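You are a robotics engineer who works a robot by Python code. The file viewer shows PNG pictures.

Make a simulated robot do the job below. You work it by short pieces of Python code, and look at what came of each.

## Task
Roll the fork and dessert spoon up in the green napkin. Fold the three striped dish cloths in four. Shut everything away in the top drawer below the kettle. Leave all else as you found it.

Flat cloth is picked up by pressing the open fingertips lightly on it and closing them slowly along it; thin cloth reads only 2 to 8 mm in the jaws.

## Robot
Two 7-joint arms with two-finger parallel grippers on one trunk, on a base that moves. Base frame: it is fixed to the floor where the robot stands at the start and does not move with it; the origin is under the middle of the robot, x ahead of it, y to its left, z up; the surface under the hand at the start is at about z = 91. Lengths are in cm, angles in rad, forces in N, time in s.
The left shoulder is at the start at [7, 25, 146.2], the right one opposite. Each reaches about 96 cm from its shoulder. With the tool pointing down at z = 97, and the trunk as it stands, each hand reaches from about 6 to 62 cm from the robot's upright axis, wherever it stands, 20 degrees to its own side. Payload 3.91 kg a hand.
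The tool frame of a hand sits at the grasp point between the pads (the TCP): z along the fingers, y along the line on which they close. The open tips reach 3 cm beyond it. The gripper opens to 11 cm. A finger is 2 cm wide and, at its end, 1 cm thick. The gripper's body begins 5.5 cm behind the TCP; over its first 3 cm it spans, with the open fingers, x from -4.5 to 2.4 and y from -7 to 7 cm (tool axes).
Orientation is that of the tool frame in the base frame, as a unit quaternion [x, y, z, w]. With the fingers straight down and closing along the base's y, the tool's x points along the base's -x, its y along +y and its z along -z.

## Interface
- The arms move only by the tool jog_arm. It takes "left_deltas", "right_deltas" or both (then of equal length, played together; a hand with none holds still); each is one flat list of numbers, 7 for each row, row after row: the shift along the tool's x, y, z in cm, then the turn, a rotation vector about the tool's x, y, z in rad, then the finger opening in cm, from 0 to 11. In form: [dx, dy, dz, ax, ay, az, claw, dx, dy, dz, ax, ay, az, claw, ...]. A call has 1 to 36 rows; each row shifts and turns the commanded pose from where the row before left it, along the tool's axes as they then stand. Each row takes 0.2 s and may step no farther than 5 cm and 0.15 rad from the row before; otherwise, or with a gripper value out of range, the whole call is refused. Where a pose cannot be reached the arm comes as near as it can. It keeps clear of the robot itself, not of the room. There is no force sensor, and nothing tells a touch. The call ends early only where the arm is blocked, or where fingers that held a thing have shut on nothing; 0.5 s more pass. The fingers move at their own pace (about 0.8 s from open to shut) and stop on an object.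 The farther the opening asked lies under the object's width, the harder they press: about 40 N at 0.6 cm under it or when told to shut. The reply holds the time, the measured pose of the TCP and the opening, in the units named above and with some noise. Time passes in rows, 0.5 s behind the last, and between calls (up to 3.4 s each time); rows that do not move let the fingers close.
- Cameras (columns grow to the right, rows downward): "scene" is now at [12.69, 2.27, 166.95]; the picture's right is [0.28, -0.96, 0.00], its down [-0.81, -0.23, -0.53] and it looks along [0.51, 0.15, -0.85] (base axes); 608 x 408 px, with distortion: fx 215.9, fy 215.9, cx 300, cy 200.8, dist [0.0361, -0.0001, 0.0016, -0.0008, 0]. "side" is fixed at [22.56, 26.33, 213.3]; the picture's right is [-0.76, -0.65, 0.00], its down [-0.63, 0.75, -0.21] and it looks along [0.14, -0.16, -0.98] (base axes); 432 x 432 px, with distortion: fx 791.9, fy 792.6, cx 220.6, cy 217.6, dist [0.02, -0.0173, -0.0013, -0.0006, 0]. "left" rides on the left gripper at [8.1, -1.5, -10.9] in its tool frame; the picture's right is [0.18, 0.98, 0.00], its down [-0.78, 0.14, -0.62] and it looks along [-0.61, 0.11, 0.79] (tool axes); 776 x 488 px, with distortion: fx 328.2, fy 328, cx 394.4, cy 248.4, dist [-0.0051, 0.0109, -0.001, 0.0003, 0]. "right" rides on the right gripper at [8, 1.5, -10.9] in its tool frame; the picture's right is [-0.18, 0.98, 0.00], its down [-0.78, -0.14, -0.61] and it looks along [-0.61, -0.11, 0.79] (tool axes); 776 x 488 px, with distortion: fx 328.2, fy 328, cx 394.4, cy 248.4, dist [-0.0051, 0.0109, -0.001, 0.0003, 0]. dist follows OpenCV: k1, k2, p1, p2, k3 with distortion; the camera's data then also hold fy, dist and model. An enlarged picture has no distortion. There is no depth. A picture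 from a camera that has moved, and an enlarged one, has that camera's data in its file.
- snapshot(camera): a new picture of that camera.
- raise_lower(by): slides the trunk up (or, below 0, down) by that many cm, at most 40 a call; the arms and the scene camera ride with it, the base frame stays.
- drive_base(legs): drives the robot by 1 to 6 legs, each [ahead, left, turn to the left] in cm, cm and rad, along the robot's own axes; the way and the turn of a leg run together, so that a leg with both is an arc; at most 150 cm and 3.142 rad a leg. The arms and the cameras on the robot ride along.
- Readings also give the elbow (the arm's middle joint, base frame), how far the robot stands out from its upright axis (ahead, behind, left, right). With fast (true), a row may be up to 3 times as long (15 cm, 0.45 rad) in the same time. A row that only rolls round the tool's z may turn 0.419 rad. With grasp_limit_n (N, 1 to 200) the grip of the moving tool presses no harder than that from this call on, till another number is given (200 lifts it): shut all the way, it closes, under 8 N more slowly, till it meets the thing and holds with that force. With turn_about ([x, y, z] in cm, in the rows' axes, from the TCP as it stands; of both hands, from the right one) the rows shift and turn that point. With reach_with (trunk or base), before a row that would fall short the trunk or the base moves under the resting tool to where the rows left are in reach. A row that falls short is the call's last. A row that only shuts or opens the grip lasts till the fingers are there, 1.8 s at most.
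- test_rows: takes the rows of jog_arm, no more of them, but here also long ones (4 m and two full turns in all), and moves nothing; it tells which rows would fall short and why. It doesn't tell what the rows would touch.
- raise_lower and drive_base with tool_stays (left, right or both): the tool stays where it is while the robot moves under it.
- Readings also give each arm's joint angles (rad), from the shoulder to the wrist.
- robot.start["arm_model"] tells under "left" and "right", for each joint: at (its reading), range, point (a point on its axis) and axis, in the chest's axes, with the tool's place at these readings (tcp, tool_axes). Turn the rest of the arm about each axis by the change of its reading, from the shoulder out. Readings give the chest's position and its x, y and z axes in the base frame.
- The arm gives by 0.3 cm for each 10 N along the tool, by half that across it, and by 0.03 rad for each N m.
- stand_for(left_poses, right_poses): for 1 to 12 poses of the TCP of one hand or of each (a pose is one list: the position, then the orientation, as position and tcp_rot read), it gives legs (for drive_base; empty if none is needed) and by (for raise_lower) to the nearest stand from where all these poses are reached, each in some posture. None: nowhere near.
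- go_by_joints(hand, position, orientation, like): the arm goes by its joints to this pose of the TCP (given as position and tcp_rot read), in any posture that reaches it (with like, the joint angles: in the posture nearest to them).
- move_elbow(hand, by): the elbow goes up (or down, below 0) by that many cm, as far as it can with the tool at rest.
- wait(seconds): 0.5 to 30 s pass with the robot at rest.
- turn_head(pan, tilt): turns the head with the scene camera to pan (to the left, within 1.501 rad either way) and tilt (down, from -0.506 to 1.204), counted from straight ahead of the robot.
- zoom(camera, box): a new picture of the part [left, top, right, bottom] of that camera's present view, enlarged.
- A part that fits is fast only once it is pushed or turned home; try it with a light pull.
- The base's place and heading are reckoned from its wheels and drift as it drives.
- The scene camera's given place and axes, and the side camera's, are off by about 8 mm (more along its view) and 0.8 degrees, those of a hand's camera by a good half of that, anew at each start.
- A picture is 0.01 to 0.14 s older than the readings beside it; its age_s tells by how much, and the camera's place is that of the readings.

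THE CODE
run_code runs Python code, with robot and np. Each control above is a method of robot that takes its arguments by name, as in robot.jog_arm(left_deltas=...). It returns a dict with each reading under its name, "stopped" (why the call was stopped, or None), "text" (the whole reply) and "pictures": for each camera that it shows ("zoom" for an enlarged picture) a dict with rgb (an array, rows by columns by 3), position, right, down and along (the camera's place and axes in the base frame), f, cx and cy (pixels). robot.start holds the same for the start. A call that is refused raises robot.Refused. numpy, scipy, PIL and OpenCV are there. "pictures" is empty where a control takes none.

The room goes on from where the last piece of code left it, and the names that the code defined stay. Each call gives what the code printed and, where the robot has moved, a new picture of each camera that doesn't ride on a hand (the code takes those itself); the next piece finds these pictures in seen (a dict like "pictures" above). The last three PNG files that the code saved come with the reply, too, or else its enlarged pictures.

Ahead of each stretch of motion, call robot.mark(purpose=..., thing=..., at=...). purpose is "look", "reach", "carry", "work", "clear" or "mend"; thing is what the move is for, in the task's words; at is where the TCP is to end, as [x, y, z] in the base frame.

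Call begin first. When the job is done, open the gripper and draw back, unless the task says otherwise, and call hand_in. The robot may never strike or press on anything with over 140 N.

Request:
begin()

```text
The code runs in /workdir/runs/start0.
time_s: 0.0
left_position: [52.36, 44.54, 112.67]
left_tcp_rot: [0.001, 1.0, 0.001, -0.004]
left_grip_width: 11.0
left_joint angles: [0.52, 1.072, -0.586, 1.798, 1.15, -1.663, 0.471]
left_elbow: [18.4, 59.61, 129.6]
right_position: [41.91, -8.45, 110.65]
right_tcp_rot: [0.002, 1.0, -0.002, 0.004]
right_grip_width: 11.0
right_joint angles: [0.56, 0.421, -0.944, 2.112, 0.763, -2.009, 1.199]
right_elbow: [27.79, -39.8, 115.29]
trunk travel left (down, up): [-89.7, 4.3]
robot x, y, heading: [-0.41, 0.01, -0.002]
stands out: [58.0, 29.0, 68.0, 48.0]
chest position: [0.45, 0.18, 146.15]
chest axes: [[1.0, 0.0, -0.003], [0.0, 1.0, -0.0012], [0.003, 0.0012, 1.0]]
head pan, tilt: [0.281, 1.007]
at 0 s; pictures: scene, side
```

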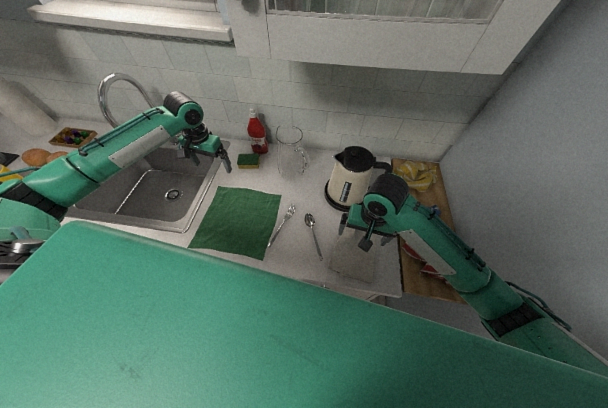

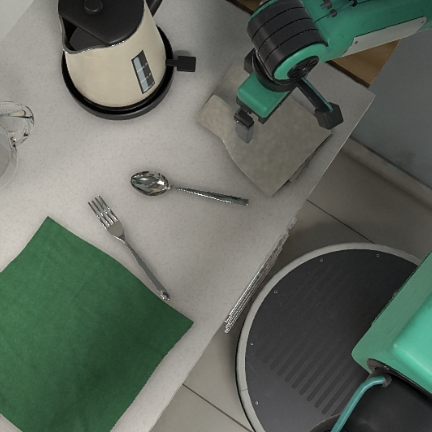

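```python
import numpy as np, cv2, json
from PIL import Image
print({k:v for k,v in robot.start.items() if k not in('pictures','text')})
def save(p,name,scale=1):
    im=Image.fromarray(p['rgb'])
    if scale!=1: im=im.resize((int(im.width*scale),int(im.height*scale)),Image.LANCZOS)
    im.save(name)
r=robot.snapshot(camera='left'); L=r['pictures']['left']; save(L,'L.png',1.5)
r=robot.snapshot(camera='right'); R=r['pictures']['right']; save(R,'R.png',1.5)
r=robot.snapshot(camera='scene'); S=r['pictures']['scene']; save(S,'S.png',2)
print({k:v for k,v in S.items() if k!='rgb'})
print(r['text'])
```

```text
{'stopped': None, 'time_s': 0.0, 'left_position': [52.36, 44.54, 112.67], 'left_tcp_rot': [0.001, 1.0, 0.001, -0.004], 'left_grip_width': 11.0, 'left_joint angles': [0.52, 1.072, -0.586, 1.798, 1.15, -1.663, 0.471], 'left_elbow': [18.4, 59.61, 129.6], 'right_position': [41.91, -8.45, 110.65], 'right_tcp_rot': [0.002, 1.0, -0.002, 0.004], 'right_grip_width': 11.0, 'right_joint angles': [0.56, 0.421, -0.944, 2.112, 0.763, -2.009, 1.199], 'right_elbow': [27.79, -39.8, 115.29], 'trunk travel left (down, up)': [-89.7, 4.3], 'robot x, y, heading': [-0.41, 0.01, -0.002], 'stands out': [58.0, 29.0, 68.0, 48.0], 'chest position': [0.45, 0.18, 146.15], 'chest axes': [[1.0, 0.0, -0.003], [0.0, 1.0, -0.0012], [0.003, 0.0012, 1.0]], 'head pan, tilt': [0.281, 1.007], 'arm_model': {'left': {'at': [0.51958, 1.07198, -0.58591, 1.79717, 1.1507, -1.6626, 0.47194], 'range': [[-1.15192, 2.96706], [-0.40143, 2.56563], [-2.56563, 2.56563], [0.03491, 2.51327], [-2.86234, 2.86234], [-2.00713, 2.00713], [-3.00197, 3.00197]], 'point': [[6.56, 17.26, 0.07], [6.56, 24.82, 0.08], [9.42, 35.37, -4.88], [18.04, 59.44, -16.47], [29.43, 55.65, -16.24], [51.72, 44.2, -14.03], [51.71, 44.22, -19.53]], 'axis':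 [[0.0, -1.0, -0.0012], [0.8665, -0.0006, 0.4992], [-0.2388, -0.8786, 0.4135], [-0.1139, -0.3976, -0.9105], [-0.8862, 0.455, -0.0878], [-0.4565, -0.8897, -0.0024], [0.0023, -0.0039, 1.0]], 'slides': [False, False, False, False, False, False, False], 'tcp': [51.68, 44.27, -33.03], 'tool_axes': [[-1.0, 0.0022, 0.0023], [0.0022, 1.0, 0.0039], [-0.0023, 0.0039, -1.0]]}, 'right': {'at': [0.56112, 0.4201, -0.9437, 2.11185, 0.76341, -2.00905, 1.19974], 'range': [[-1.15192, 2.96706], [-0.40143, 2.56563], [-2.56563, 2.56563], [0.03491, 2.51327], [-2.86234, 2.86234], [-2.00713, 2.00713], [-3.00197, 3.00197]], 'point': [[6.56, -17.62, 0.03], [6.56, -25.18, 0.02], [12.41, -30.06, -9.24], [27.43, -39.97, -30.79], [32.8, -29.92, -27.01], [40.98, -8.71, -16.24], [41.06, -8.71, -21.73]], 'axis': [[0.0, -1.0, -0.0012], [-0.8451, 0.0006, -0.5347], [0.4882, -0.4069, -0.7721], [0.5563, -0.5365, 0.6345], [0.325, 0.8433, 0.4281], [0.9307, -0.3655, 0.0135], [0.0141, -0.001, -0.9999]], 'slides': [False, False, False, False, False, False, False], 'tcp': [41.25, -8.73, -35.23], 'tool_axes': [[-0.9999, 0.0031, -0.0141], [0.0031, 1.0, -0.001], [0.0141, -0.001, -0.9999]]}}}
{'position': array([ 12.69,   2.27, 166.95]), 'right': array([ 2.765e-01, -9.610e-01,  3.000e-04]), 'down': array([-0.8143, -0.2344, -0.531 ]), 'along': array([ 0.5104,  0.1466, -0.8474]), 'f': 215.9, 'cx': 300.0, 'cy': 200.8, 'fy': 215.9, 'dist': array([ 0.0361, -0.0001,  0.0016, -0.0008,  0.    ]), 'model': 'radial', 'age_s': 0.048}
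taken
at 0 s; pictures: L.png, R.png, S.png
```

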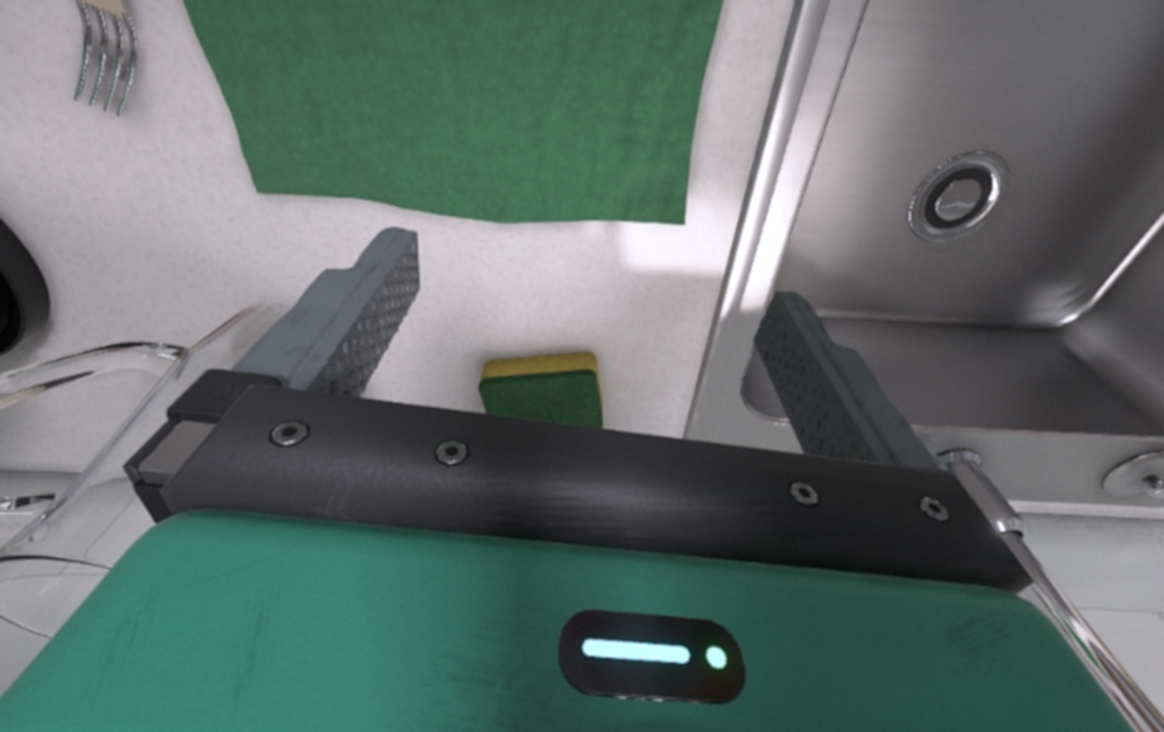

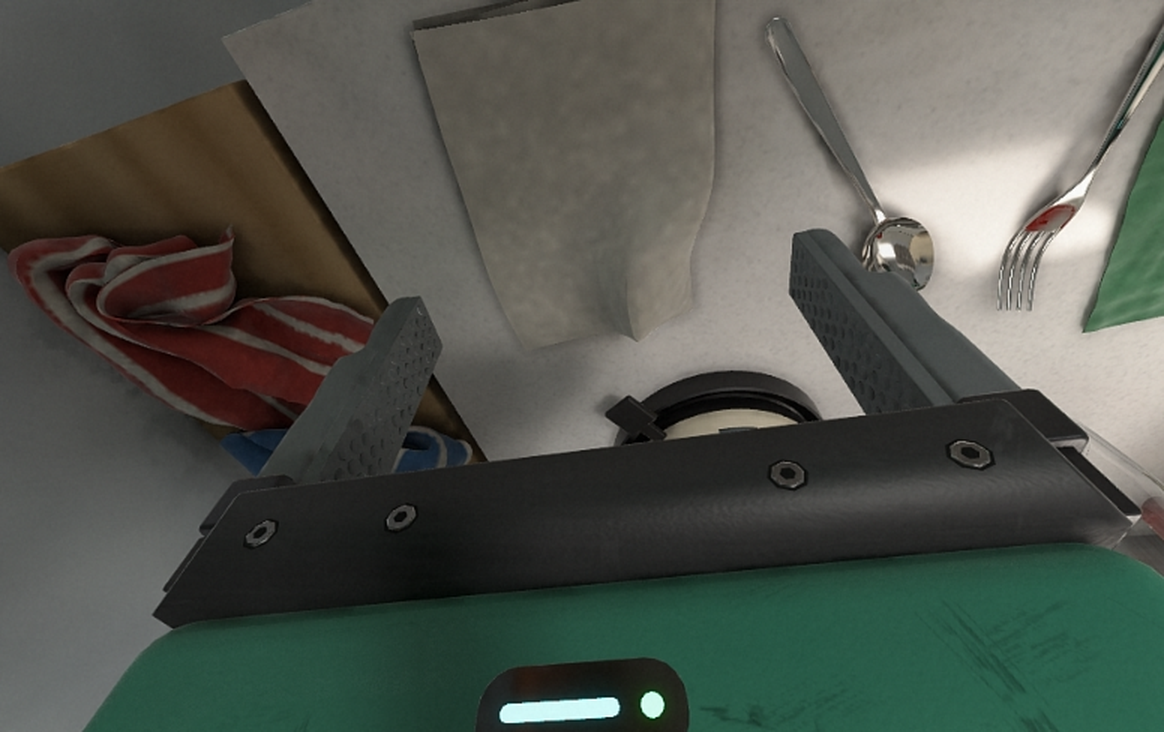

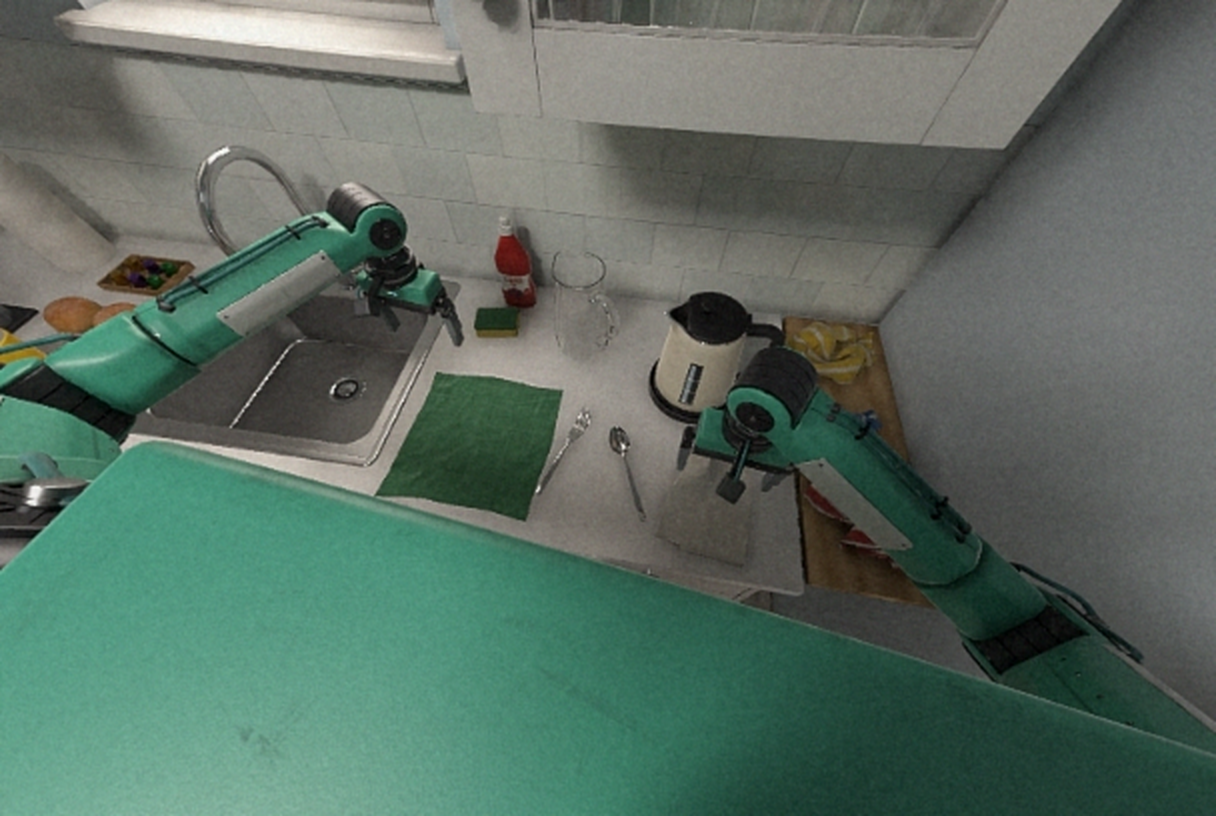

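```python
z=robot.zoom(camera='scene',box=[370,130,500,320]); Z1=z['pictures']['zoom']; save(Z1,'Z1.png'); print(Z1['rgb'].shape,{k:v for k,v in Z1.items() if k!='rgb'})
z=robot.zoom(camera='scene',box=[170,100,410,320]); Z2=z['pictures']['zoom']; save(Z2,'Z2.png'); print(Z2['rgb'].shape)
r=robot.snapshot(camera='side'); D=r['pictures']['side']; save(D,'D.png',2.5)
```

```text
(410, 608, 3) {'position': array([ 12.69,   2.27, 166.95]), 'right': array([ 2.765e-01, -9.610e-01,  3.000e-04]), 'down': array([-0.8143, -0.2344, -0.531 ]), 'along': array([ 0.5104,  0.1466, -0.8474]), 'f': 471.1, 'cx': 16.2, 'cy': 153.7, 'age_s': 0.048}
(410, 608, 3)
at 0 s; pictures: Z1.png, Z2.png, D.png
```

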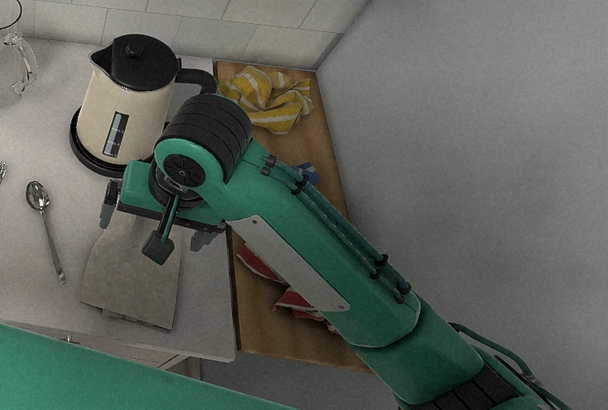

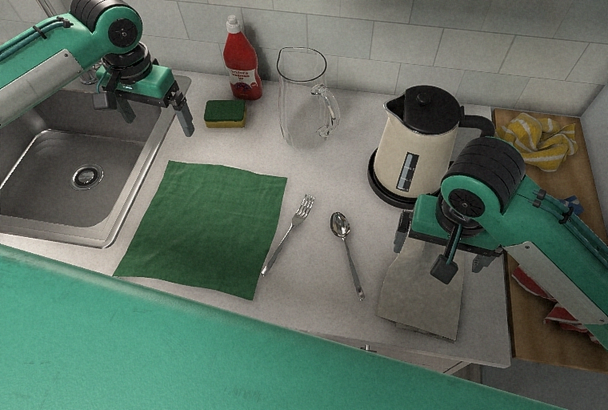

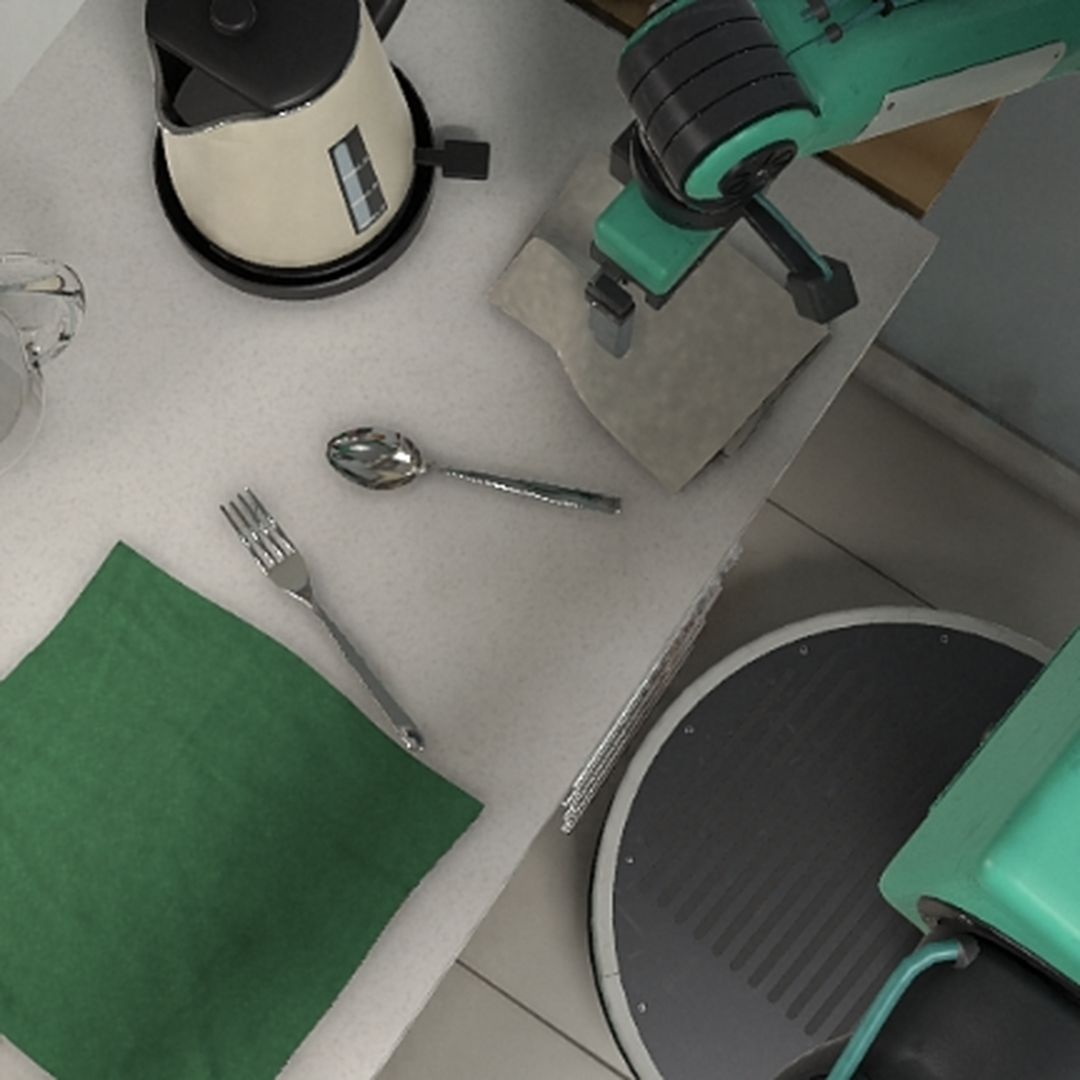

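```python
from scipy.spatial.transform import Rotation as Rot
def K(p): return np.array([[p['f'],0,p['cx']],[0,p.get('fy',p['f']),p['cy']],[0,0,1.]])
def dist(p): return np.array(p['dist'],float) if p.get('dist') is not None else np.zeros(5)
def Rc(p): return np.array([p['right'],p['down'],p['along']],float)
def ray(p,u,v):
    n=cv2.undistortPoints(np.array([[[u,v]]],float),K(p),dist(p))[0,0]
    d=Rc(p).T@np.array([n[0],n[1],1]); return d/np.linalg.norm(d)
def onz(p,u,v,z):
    d=ray(p,u,v); o=np.array(p['position'],float); return o+d*(z-o[2])/d[2]
def proj(p,P):
    P=np.atleast_2d(np.array(P,float)); c=(P-np.array(p['position']))@Rc(p).T
    x=c[:,0]/c[:,2]; y=c[:,1]/c[:,2]; k=dist(p); r2=x*x+y*y
    f=1+k[0]*r2+k[1]*r2*r2+k[4]*r2**3
    xd=x*f+2*k[2]*x*y+k[3]*(r2+2*x*x); yd=y*f+k[2]*(r2+2*y*y)+2*k[3]*x*y
    uv=np.c_[xd*p['f']+p['cx'],yd*p.get('fy',p['f'])+p['cy']]
    uv[c[:,2]<=0.1]=-1e4
    return uv
def tri(*obs):
    A=np.zeros((3,3));b=np.zeros(3);Ls=[]
    for p,u,v in obs:
        d=ray(p,u,v);o=np.array(p['position'],float);M=np.eye(3)-np.outer(d,d);A+=M;b+=M@o;Ls.append((M,o))
    X=np.linalg.solve(A,b); return X,[round(float(np.linalg.norm(M@(X-o))),2) for M,o in Ls]
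def ortho(p,z,xr,yr,s=10,grid=5,name=None,gain=1.0):
    # image: up=+x, left=+y
    xs=np.arange(xr[1],xr[0],-1/s); ys=np.arange(yr[1],yr[0],-1/s)
    Y,X=np.meshgrid(ys,xs); uv=proj(p,np.c_[X.ravel(),Y.ravel(),np.full(X.size,z)]).reshape(X.shape+(2,)).astype(np.float32)
    im=cv2.remap(np.ascontiguousarray(p['rgb']),uv[...,0],uv[...,1],cv2.INTER_CUBIC)
    im=np.clip(im.astype(float)*gain,0,255).astype(np.uint8)
    if grid:
        ov=im.copy()
        for x in np.arange(np.ceil(xr[0]/grid)*grid,xr[1]+.01,grid):
            r=int(round((xr[1]-x)*s)); cv2.line(ov,(0,r),(im.shape[1],r),(255,255,0),1)
        for y in np.arange(np.ceil(yr[0]/grid)*grid,yr[1]+.01,grid):
            c=int(round((yr[1]-y)*s)); cv2.line(ov,(c,0),(c,im.shape[0]),(255,255,0),1)
        im=cv2.addWeighted(im,0.75,ov,0.25,0)
        for x in np.arange(np.ceil(xr[0]/grid)*grid,xr[1]+.01,grid):
            r=int(round((xr[1]-x)*s)); cv2.putText(im,'%g'%x,(2,r-2),0,0.4,(255,60,60),1)
        for y in np.arange(np.ceil(yr[0]/grid)*grid,yr[1]+.01,grid):
            c=int(round((yr[1]-y)*s)); cv2.putText(im,'%g'%y,(c+2,12),0,0.4,(0,255,255),1)
    if name: Image.fromarray(im).save(name)
    return im
ortho(S,91,(15,95),(-55,65),s=10,name='oS.png',gain=1.2)
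ortho(D,91,(15,85),(-30,55),s=12,name='oD.png',gain=1.2)
ortho(R,91,(15,75),(-55,30),s=12,name='oR.png',gain=1.3)
# triangulate
print('napkin far right',tri((S,562/2,390/2),(D,120/2.5,541/2.5),(R,1085/1.5,332/1.5),(L,258/1.5,192/1.5)))
print('counter corner',tri((S,803/2,594/2),(D,937/2.5,238/2.5),(R,222/1.5,38/1.5)))
print('wood near-left',tri((D,922/2.5,215/2.5),(R,244/1.5,80/1.5)))
print('spoon end',tri((S,643/2,519/2),(D,621/2.5,506/2.5),(R,776/1.5,18/1.5)))
print('napkin far left',tri((S,436/2,373/2),(L,685/1.5,224/1.5)))
```

```text
napkin far right (array([59.05977412, 23.81353357, 91.83720435]), [0.5, 1.05, 0.54, 1.06])
counter corner (array([ 32.96367812, -25.98892773,  90.64025411]), [0.38, 0.67, 0.33])
wood near-left (array([ 34.8260992 , -25.39045091,  92.3578857 ]), [0.3, 0.3])
spoon end (array([37.19713366,  1.59031298, 91.25706633]), [0.36, 0.52, 0.33])
napkin far left (array([55.67433716, 51.57379391, 90.74017592]), [0.16, 0.16])
at 0 s; pictures: oS.png, oD.png, oR.png
```

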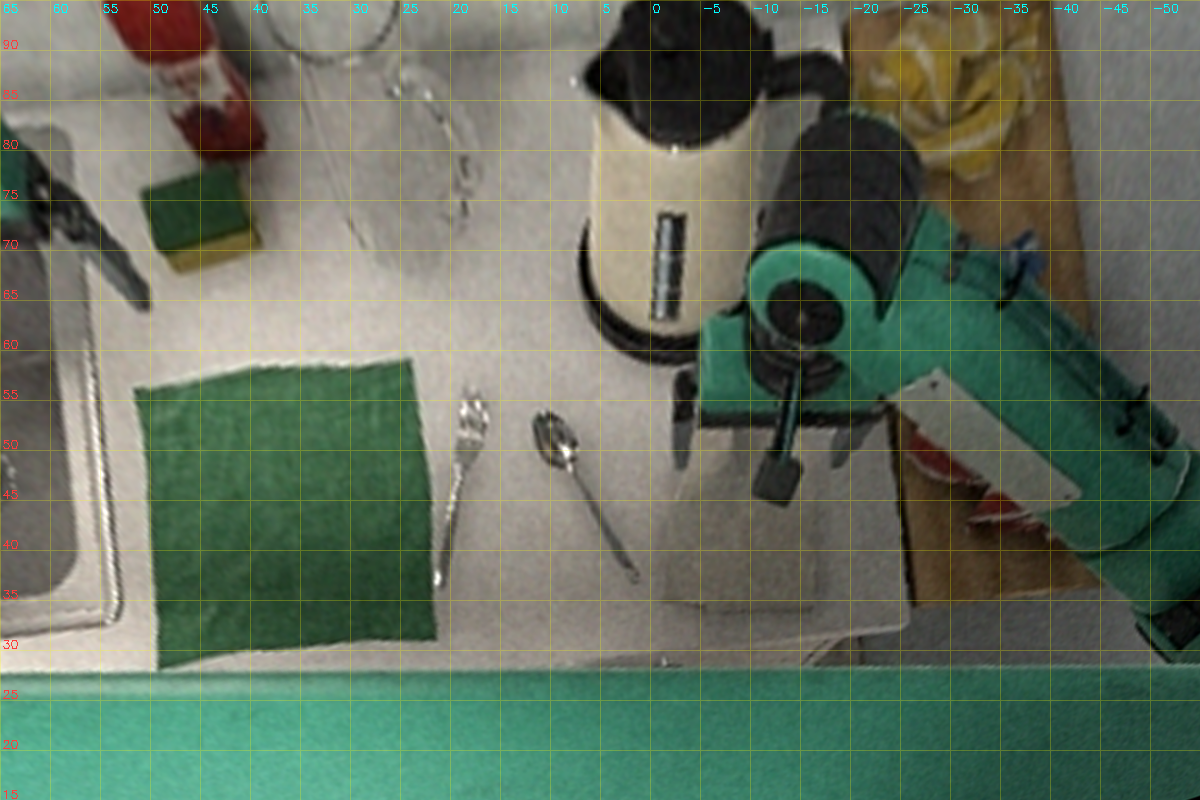

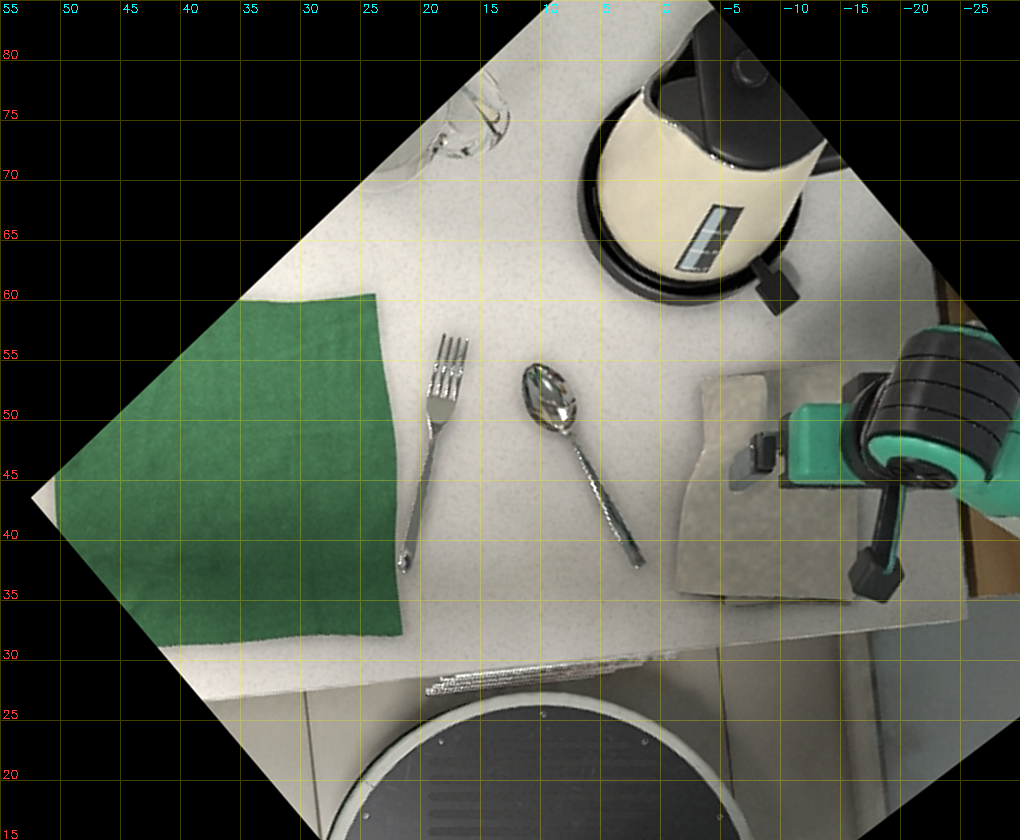

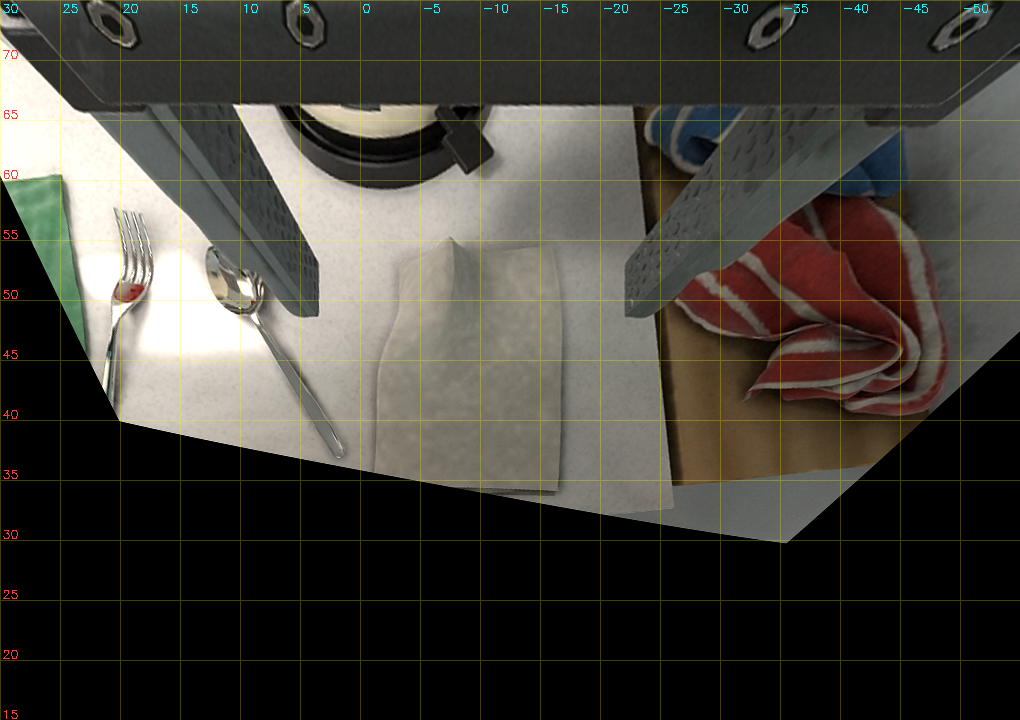

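```python
st=robot.start
def pose(r,h): return np.array(r[h+'_position'],float),Rot.from_quat(r[h+'_tcp_rot'])
def mark_img(p,pts,name,scale=1.5,gain=1.0,col=(255,0,0)):
    im=cv2.resize(np.clip(p['rgb']*float(gain),0,255).astype(np.uint8),None,fx=scale,fy=scale,interpolation=cv2.INTER_CUBIC)
    for u,v in proj(p,pts):
        cv2.circle(im,(int(round((u+.5)*scale-.5)),int(round((v+.5)*scale-.5))),3,col,1)
    Image.fromarray(im).save(name); return im
tips=np.array([[x,y,z] for x in(-1,1) for y in(-6.5,-5.5,5.5,6.5) for z in (3,)]+[[x,y,0] for x in (-1,1) for y in(-5.5,5.5)],float)
ims=[]
for h,boxes in (('left',[[210,135,330,215],[470,180,590,260]]),('right',[[210,180,330,260],[490,135,610,215]])):
    P,Q=pose(st,h)
    row=[]
    for b in boxes:
        z=robot.zoom(camera=h,box=b)['pictures']['zoom']
        row.append(mark_img(z,P+Q.apply(tips),'tmp.png',scale=1,gain=1.3))
    ims.append(np.hstack(row))
Image.fromarray(np.vstack(ims)).save('tips.png')
import os; os.remove('tmp.png')
print(np.vstack(ims).shape)
print({k:v for k,v in L.items() if k!='rgb'})
```

```text
(974, 1552, 3)
{'position': array([ 44.37,  43.03, 123.66]), 'right': array([-0.176 ,  0.9844,  0.0037]), 'down': array([0.7806, 0.1372, 0.6099]), 'along': array([ 0.5998,  0.1102, -0.7925]), 'f': 328.2, 'cx': 394.4, 'cy': 248.4, 'fy': 328.0, 'dist': array([-0.0051,  0.0109, -0.001 ,  0.0003,  0.    ]), 'model': 'radial', 'age_s': 0.038}
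at 0 s; pictures: tips.png
```

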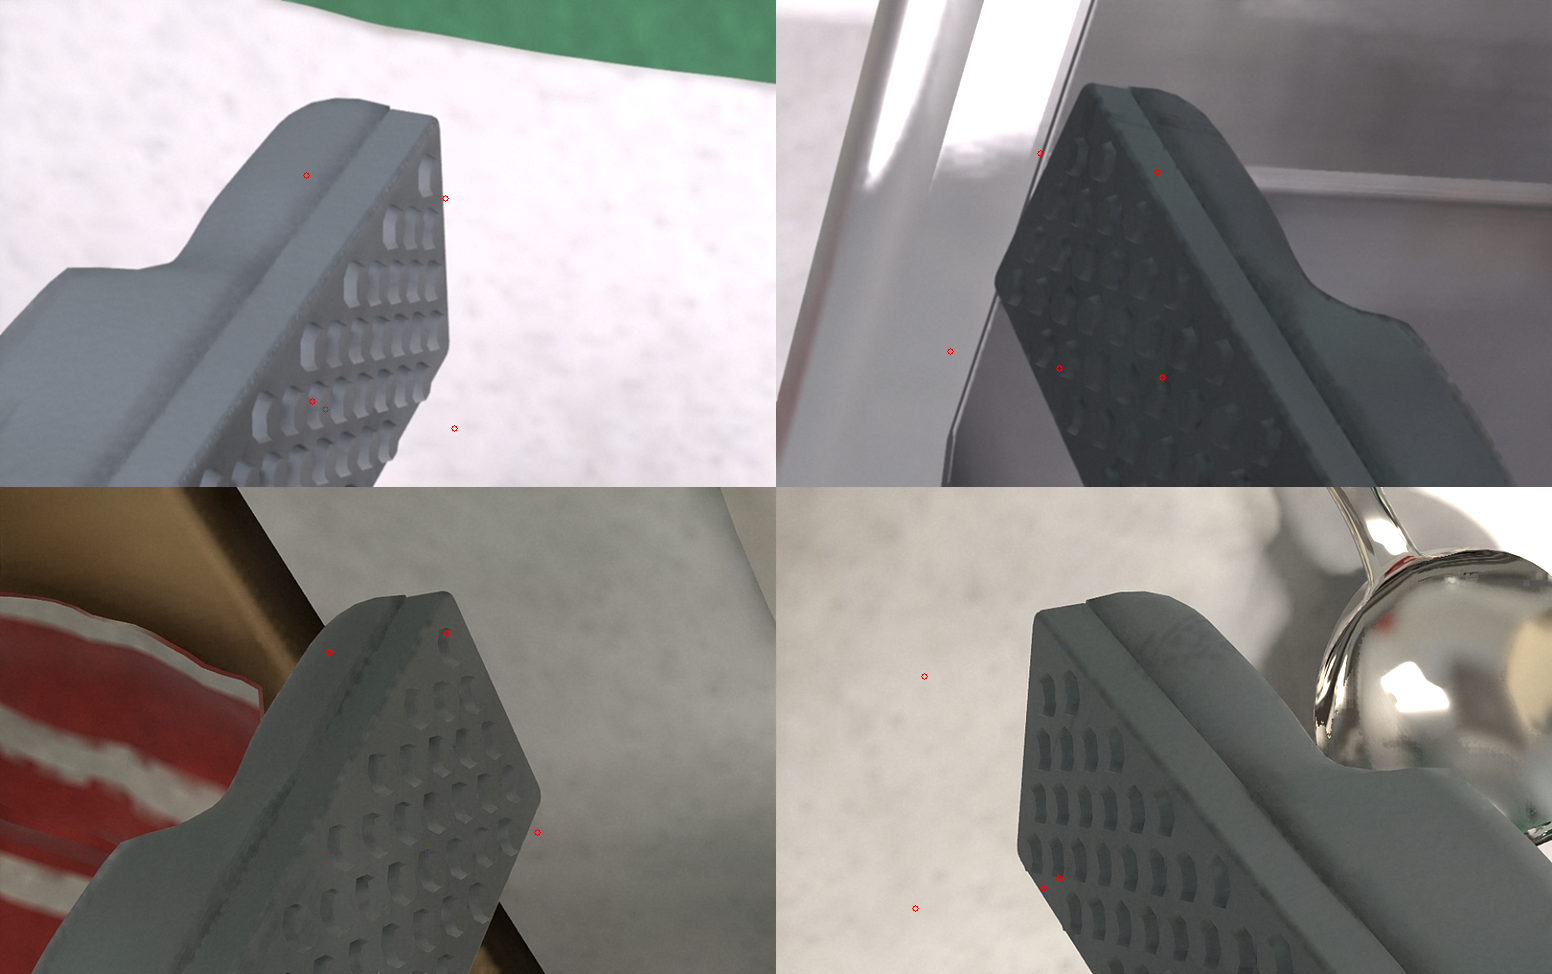

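```python
from scipy.optimize import least_squares
obs={'left':[([210,135,330,215],[((1,-5.5,3),(440,116)),((-1,-5.5,3),(450,353))]),([470,180,590,260],[((1,5.5,3),(311,82)),((-1,5.5,3),(217,283))])],
     'right':[([210,180,330,260],[((1,-5.5,3),(451,103)),((-1,-5.5,3),(543,313))]),([490,135,610,215],[((1,5.5,3),(258,123)),((-1,5.5,3),(240,371))])]}
CAL={}
def fixcam(p,c):
    # c: translation in camera axes (3), rotation vector in camera axes (3)
    q=dict(p); M=Rc(p); q['position']=np.array(p['position'],float)+M.T@np.array(c[:3])
    M2=(M.T@Rot.from_rotvec(c[3:6]).as_matrix()).T
    q['right'],q['down'],q['along']=M2; return q
for h in obs:
    P,Q=pose(st,h)
    zs=[(robot.zoom(camera=h,box=b)['pictures']['zoom'],o) for b,o in obs[h]]
    def res(c):
        e=[]
        for z,o in zs:
            for X,uv in o: e+=list((proj(fixcam(z,c),P+Q.apply(X))[0]-uv)/5)
        return np.r_[e,c[:3]/0.5,c[3:]/0.008]
    s=least_squares(res,np.zeros(6)); CAL[h]=s.x; print(h,s.x.round(4),s.fun.round(1))
CAL['side']=np.zeros(6); CAL['scene']=np.zeros(6)
Lc=fixcam(L,CAL['left']); Rr=fixcam(R,CAL['right'])
# kinematics
AM=st['arm_model']
def fk(h,q,chest=None,allp=False):
    m=AM[h]; Rm=np.eye(3); t=np.zeros(3); pts=[]
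    for i in range(7):
        a=np.array(m['axis'][i]); a=a/np.linalg.norm(a); p=np.array(m['point'][i])
        pts.append(Rm@p+t)
        Ri=Rot.from_rotvec(a*(q[i]-m['at'][i])).as_matrix()
        t=t+Rm@(p-Ri@p); Rm=Rm@Ri
    pos=Rm@np.array(m['tcp'])+t; Rt=Rm@np.array(m['tool_axes']).T
    cp,cR=chest if chest is not None else CH
    pos=cp+cR@pos; Rt=cR@Rt
    if allp: return pos,Rot.from_matrix(Rt),[cp+cR@p for p in pts]
    return pos,Rot.from_matrix(Rt)
def chest_of(r): return np.array(r['chest position'],float),np.array(r['chest axes'],float).T
CH=chest_of(st)
for h in('left','right'):
    p,q,pts=fk(h,st[h+'_joint angles'],allp=True); print(p.round(2),q.as_quat().round(3),np.round(pts,1).tolist())
def ik(h,pos,rot,q0,chest=None,w=0.02):
    rg=np.array(AM[h]['range']); q0=np.clip(q0,rg[:,0]+1e-3,rg[:,1]-1e-3)
    def res(q):
        p,r=fk(h,q,chest); return np.r_[p-pos,30*(r*rot.inv()).as_rotvec(),w*(q-q0)]
    s=least_squares(res,q0,bounds=(rg[:,0],rg[:,1])); return s.x,np.linalg.norm(s.fun[:6])
zs={}
for n,(c,b) in {'a':('side',[20,170,220,340]),'b':('right',[480,0,776,240]),'c':('left',[0,0,260,160])}.items():
    zs[n]=fixcam(robot.zoom(camera=c,box=b)['pictures']['zoom'],CAL[c]); save(zs[n],n+'.png'); print(zs[n]['rgb'].shape)
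```

```text
left [-0.1431  0.4241  0.5394 -0.0045 -0.0019  0.0019] [ 0.2 -0.8  0.2  0.8  0.  -0.8 -0.5  1.  -0.3  0.8  1.1 -0.6 -0.2  0.2]
right [-3.7190e-01  1.7060e-01  1.0294e+00 -2.3000e-03 -1.1000e-03  8.0000e-04] [-0.2 -0.5  0.6  0.5 -0.1 -0.4 -0.3  0.6 -0.7  0.3  2.1 -0.3 -0.1  0.1]
[ 52.04  44.4  112.94] [ 0.002  1.     0.002 -0.002] [[7.0, 17.4, 146.2], [7.0, 25.0, 146.2], [9.9, 35.5, 141.2], [18.4, 59.6, 129.6], [29.8, 55.8, 129.8], [52.1, 44.3, 131.9], [52.1, 44.4, 126.4]]
[ 41.56  -8.63 110.75] [ 0.001  1.    -0.002  0.005] [[7.0, -17.4, 146.2], [7.0, -25.0, 146.2], [12.8, -29.9, 136.9], [27.7, -39.9, 115.3], [33.1, -29.8, 119.1], [41.4, -8.6, 129.7], [41.4, -8.6, 124.3]]
(432, 432, 3)
(487, 776, 3)
(487, 776, 3)
at 0 s; pictures: a.png, b.png, c.png
```

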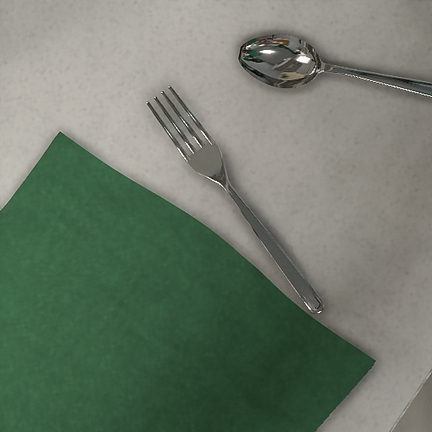

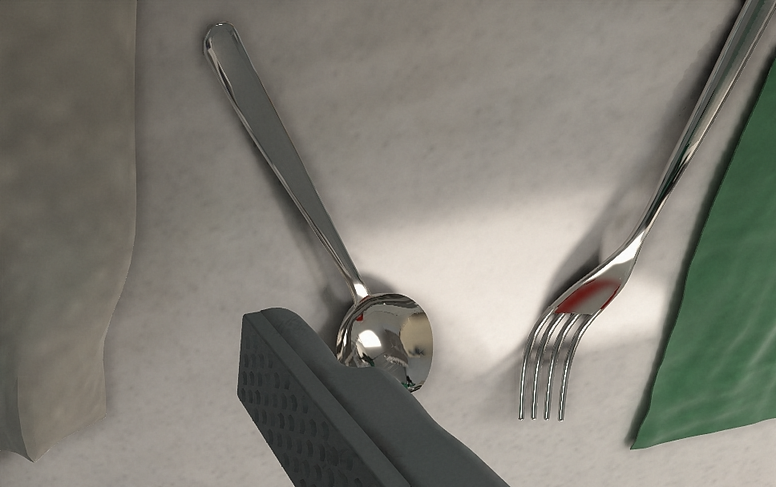

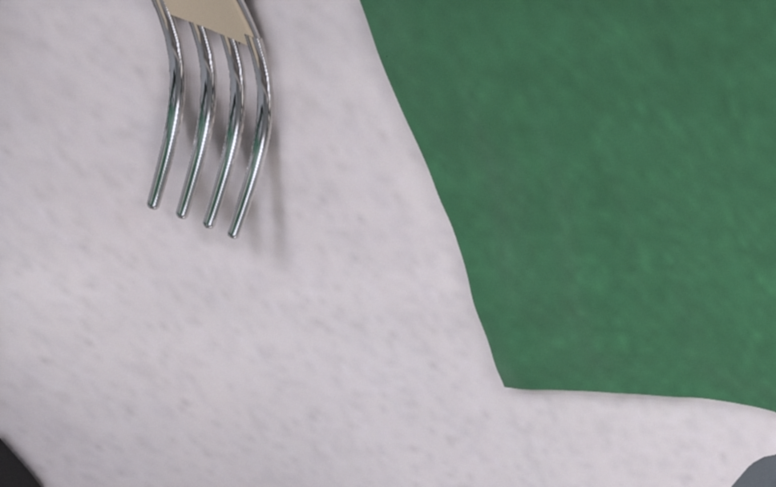

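```python
zS=robot.zoom(camera='scene',box=[240,180,340,270])['pictures']['zoom']; save(zS,'zS.png',2)
zS2=robot.zoom(camera='scene',box=[170,170,290,270])['pictures']['zoom']; save(zS2,'zS2.png',2)
zD=robot.zoom(camera='side',box=[180,50,390,260])['pictures']['zoom']; save(zD,'zD.png',2)
a,b,c=zs['a'],zs['b'],zs['c']
print('nap corner LR',tri((b,632,448),(c,505,386)),tri((a,60,131),(b,632,448),(c,505,386)))
print('tine outer(right side)',tri((b,521,419),(c,152,208)),tri((a,171,86),(b,521,419),(c,152,208)))
print('tine left',tri((b,561,420),(c,232,238)),tri((a,148,102),(b,561,420),(c,232,238)))
```

```text
nap corner LR (array([59.61918349, 23.33356827, 91.18615851]), [0.66, 0.66]) (array([59.9470612 , 23.52255104, 91.1410829 ]), [0.54, 0.45, 0.92])
tine outer(right side) (array([55.49639308, 15.78079145, 92.70072326]), [0.64, 0.64]) (array([55.73207049, 15.94364304, 92.68514691]), [0.42, 0.5, 0.83])
tine left (array([55.90957553, 17.68602609, 92.72232316]), [0.63, 0.63]) (array([56.16523034, 17.87436784, 92.70544625]), [0.46, 0.47, 0.84])
at 0 s; pictures: zS.png, zS2.png, zD.png
```

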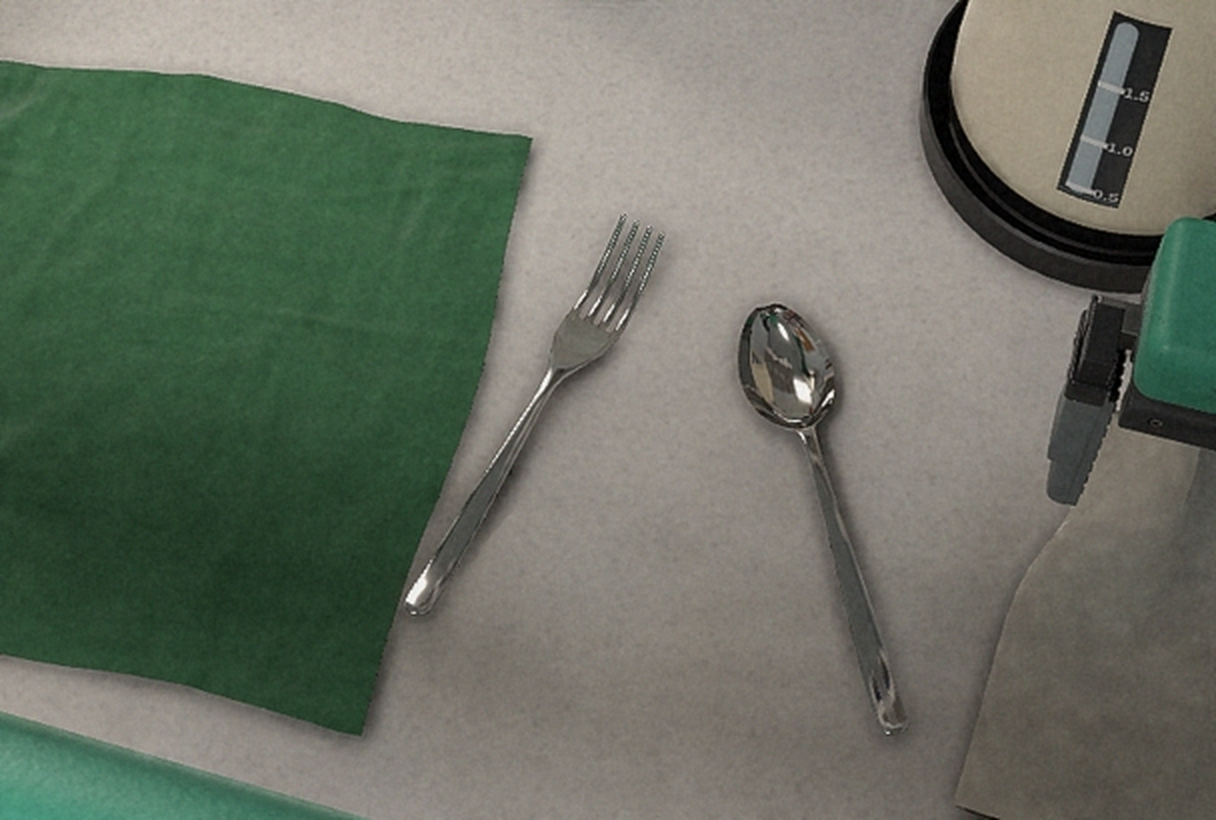

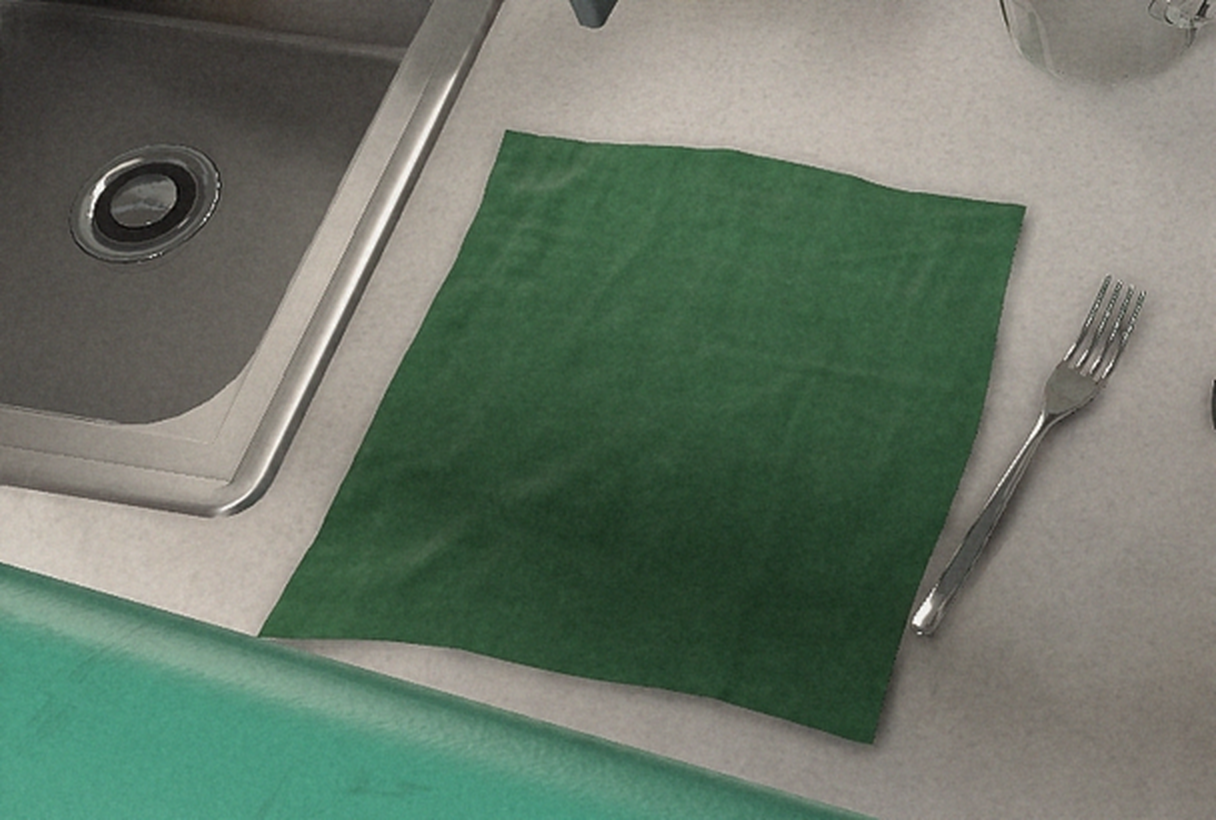

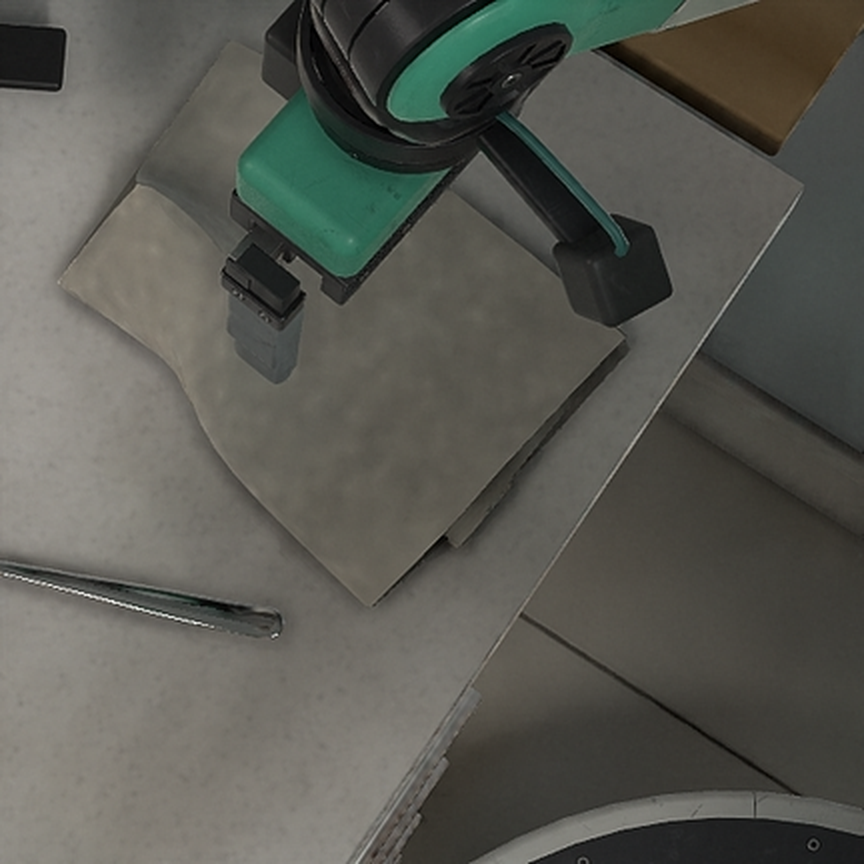

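```python
def h2(u,v,s=2): return ((u+.5)/s-.5,(v+.5)/s-.5)
OB={
'napFR':[('side',a,(60,131)),('right',b,(632,448)),('left',c,(505,386)),('scene',zS,h2(532,138))],
'tineR':[('side',a,(171,86)),('right',b,(521,419)),('left',c,(152,208)),('scene',zS,h2(661,234))],
'tineL':[('side',a,(148,102)),('right',b,(561,420)),('left',c,(232,238)),('scene',zS,h2(623,215))],
'napNR':[('side',a,(376,361)),('scene',zS,h2(362,736))],
'forkEnd':[('side',a,(320,313)),('scene',zS,h2(413,614))],
'spoonEnd':[('side',zD,h2(283,626)),('scene',zS,h2(896,734)),('right',b,(220,23))],
'spoonNeck':[('side',a,(322,67)),('scene',zS,h2(806,430)),('right',b,(362,297))],
'spoonTip':[('side',a,(238,54)),('scene',zS,h2(770,304))],
'forkNeck':[('side',a,(227,187)),('scene',zS,h2(553,376)),('right',b,(639,236))],
'napFL':[('scene',zS2,h2(506,130)),('left',Lc,h2(685,224,1.5))],
'corner':[('side',zD,h2(803,187)),('right',Rr,h2(222,38,1.5)),('scene',S,h2(803,594))],
'bagNR':[('side',zD,h2(625,333)),('right',Rr,h2(413,31,1.5))],
'bagFL':[('side',zD,h2(57,284)),('right',b,(106,413))],
'wood':[('side',zD,h2(777,155)),('right',Rr,h2(244,80,1.5))],
}
names=list(OB); cams=['side','scene','left','right']
X0=np.array([tri(*[(p,*uv) for _,p,uv in OB[n]])[0] for n in names])
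def res(x):
    C=dict(zip(cams,x[:24].reshape(4,6))); X=x[24:].reshape(-1,3); e=[]
    for n,Xi in zip(names,X):
        for cn,p,uv in OB[n]: e+=list((proj(fixcam(p,C[cn]),Xi)[0]-uv)/1.5)
    for cn in cams:
        e+=list(C[cn][:3]/(np.array([.6,.6,1.0]) if cn in('side','scene') else 0.25))+list(C[cn][3:]/(0.01 if cn in('side','scene') else 0.007))
    for n in('napFR','napNR','napFL'): e.append((X[names.index(n)][2]-91.2)/0.3)
    e.append((X[names.index('corner')][2]-91.0)/0.3)
    return np.array(e)
s=least_squares(res,np.r_[np.zeros(24),X0.ravel()])
print(s.x[:24].reshape(4,6).round(3)); PT=dict(zip(names,s.x[24:].reshape(-1,3)))
for n in names: print(n,PT[n].round(2))
print(np.abs(s.fun).max(),s.cost)
CAL['side']=s.x[:6]; CAL['scene']=s.x[6:12]
```

```text
[[ 0.1    0.027  0.252 -0.     0.005 -0.008]
 [ 0.072 -0.082  0.054  0.004  0.003  0.003]
 [-0.078  0.246  0.031 -0.007 -0.002 -0.005]
 [ 0.016 -0.231 -0.084  0.007  0.002 -0.004]]
napFR [59.59 23.4  91.2 ]
tineR [55.47 15.83 92.71]
tineL [55.89 17.74 92.74]
napNR [31.33 20.95 91.19]
forkEnd [36.69 20.95 90.46]
spoonEnd [37.1   1.14 91.18]
spoonNeck [48.19  7.53 92.04]
spoonTip [53.67 10.65 91.73]
forkNeck [47.6  18.56 91.85]
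napFL [56.67 51.37 91.17]
corner [ 33.11 -26.04  90.98]
bagNR [ 34.45 -15.92  93.11]
bagFL [52.9  -3.7  90.72]
wood [ 34.94 -27.17  89.23]
1.434380493812758 9.106736066906464
at 0 s; pictures: none, as the robot has not moved
```

```python
def toolplane(p,P,Q,xv,yr,zr,s=60,name=None,gain=1.4):
    ys=np.arange(yr[0],yr[1],1/s); zz=np.arange(zr[1],zr[0],-1/s)
    Y,Z=np.meshgrid(ys,zz); W=P+Q.apply(np.c_[np.full(Y.size,xv),Y.ravel(),Z.ravel()])
    uv=proj(p,W).reshape(Y.shape+(2,)).astype(np.float32)
    im=cv2.remap(np.ascontiguousarray(p['rgb']),uv[...,0],uv[...,1],cv2.INTER_CUBIC); im=np.clip(im*gain,0,255).astype(np.uint8)
    for y in range(int(yr[0]),int(yr[1])+1):
        cc=int((y-yr[0])*s); cv2.line(im,(cc,0),(cc,im.shape[0]),(255,255,0),1); cv2.putText(im,str(y),(cc+2,12),0,.4,(255,0,0),1)
    for z in range(int(zr[0]),int(zr[1])+1):
        r=int((zr[1]-z)*s); cv2.line(im,(0,r),(im.shape[1],r),(255,255,0),1); cv2.putText(im,str(z),(2,r-2),0,.4,(255,0,0),1)
    return im
P,Q=pose(st,'left')
zz=fixcam(robot.zoom(camera='left',box=[40,120,330,370])['pictures']['zoom'],CAL['left'])
Image.fromarray(toolplane(zz,P,Q,1.0,(-11,-3),(-8,4))).save('fing.png')
z1=robot.zoom(camera='scene',box=[320,195,370,245])['pictures']['zoom']; save(z1,'f2.png',1.5)
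z2=robot.zoom(camera='scene',box=[165,120,245,180])['pictures']['zoom']; save(z2,'f3.png',1.5)
```

```text
at 0 s; pictures: fing.png, f2.png, f3.png
```

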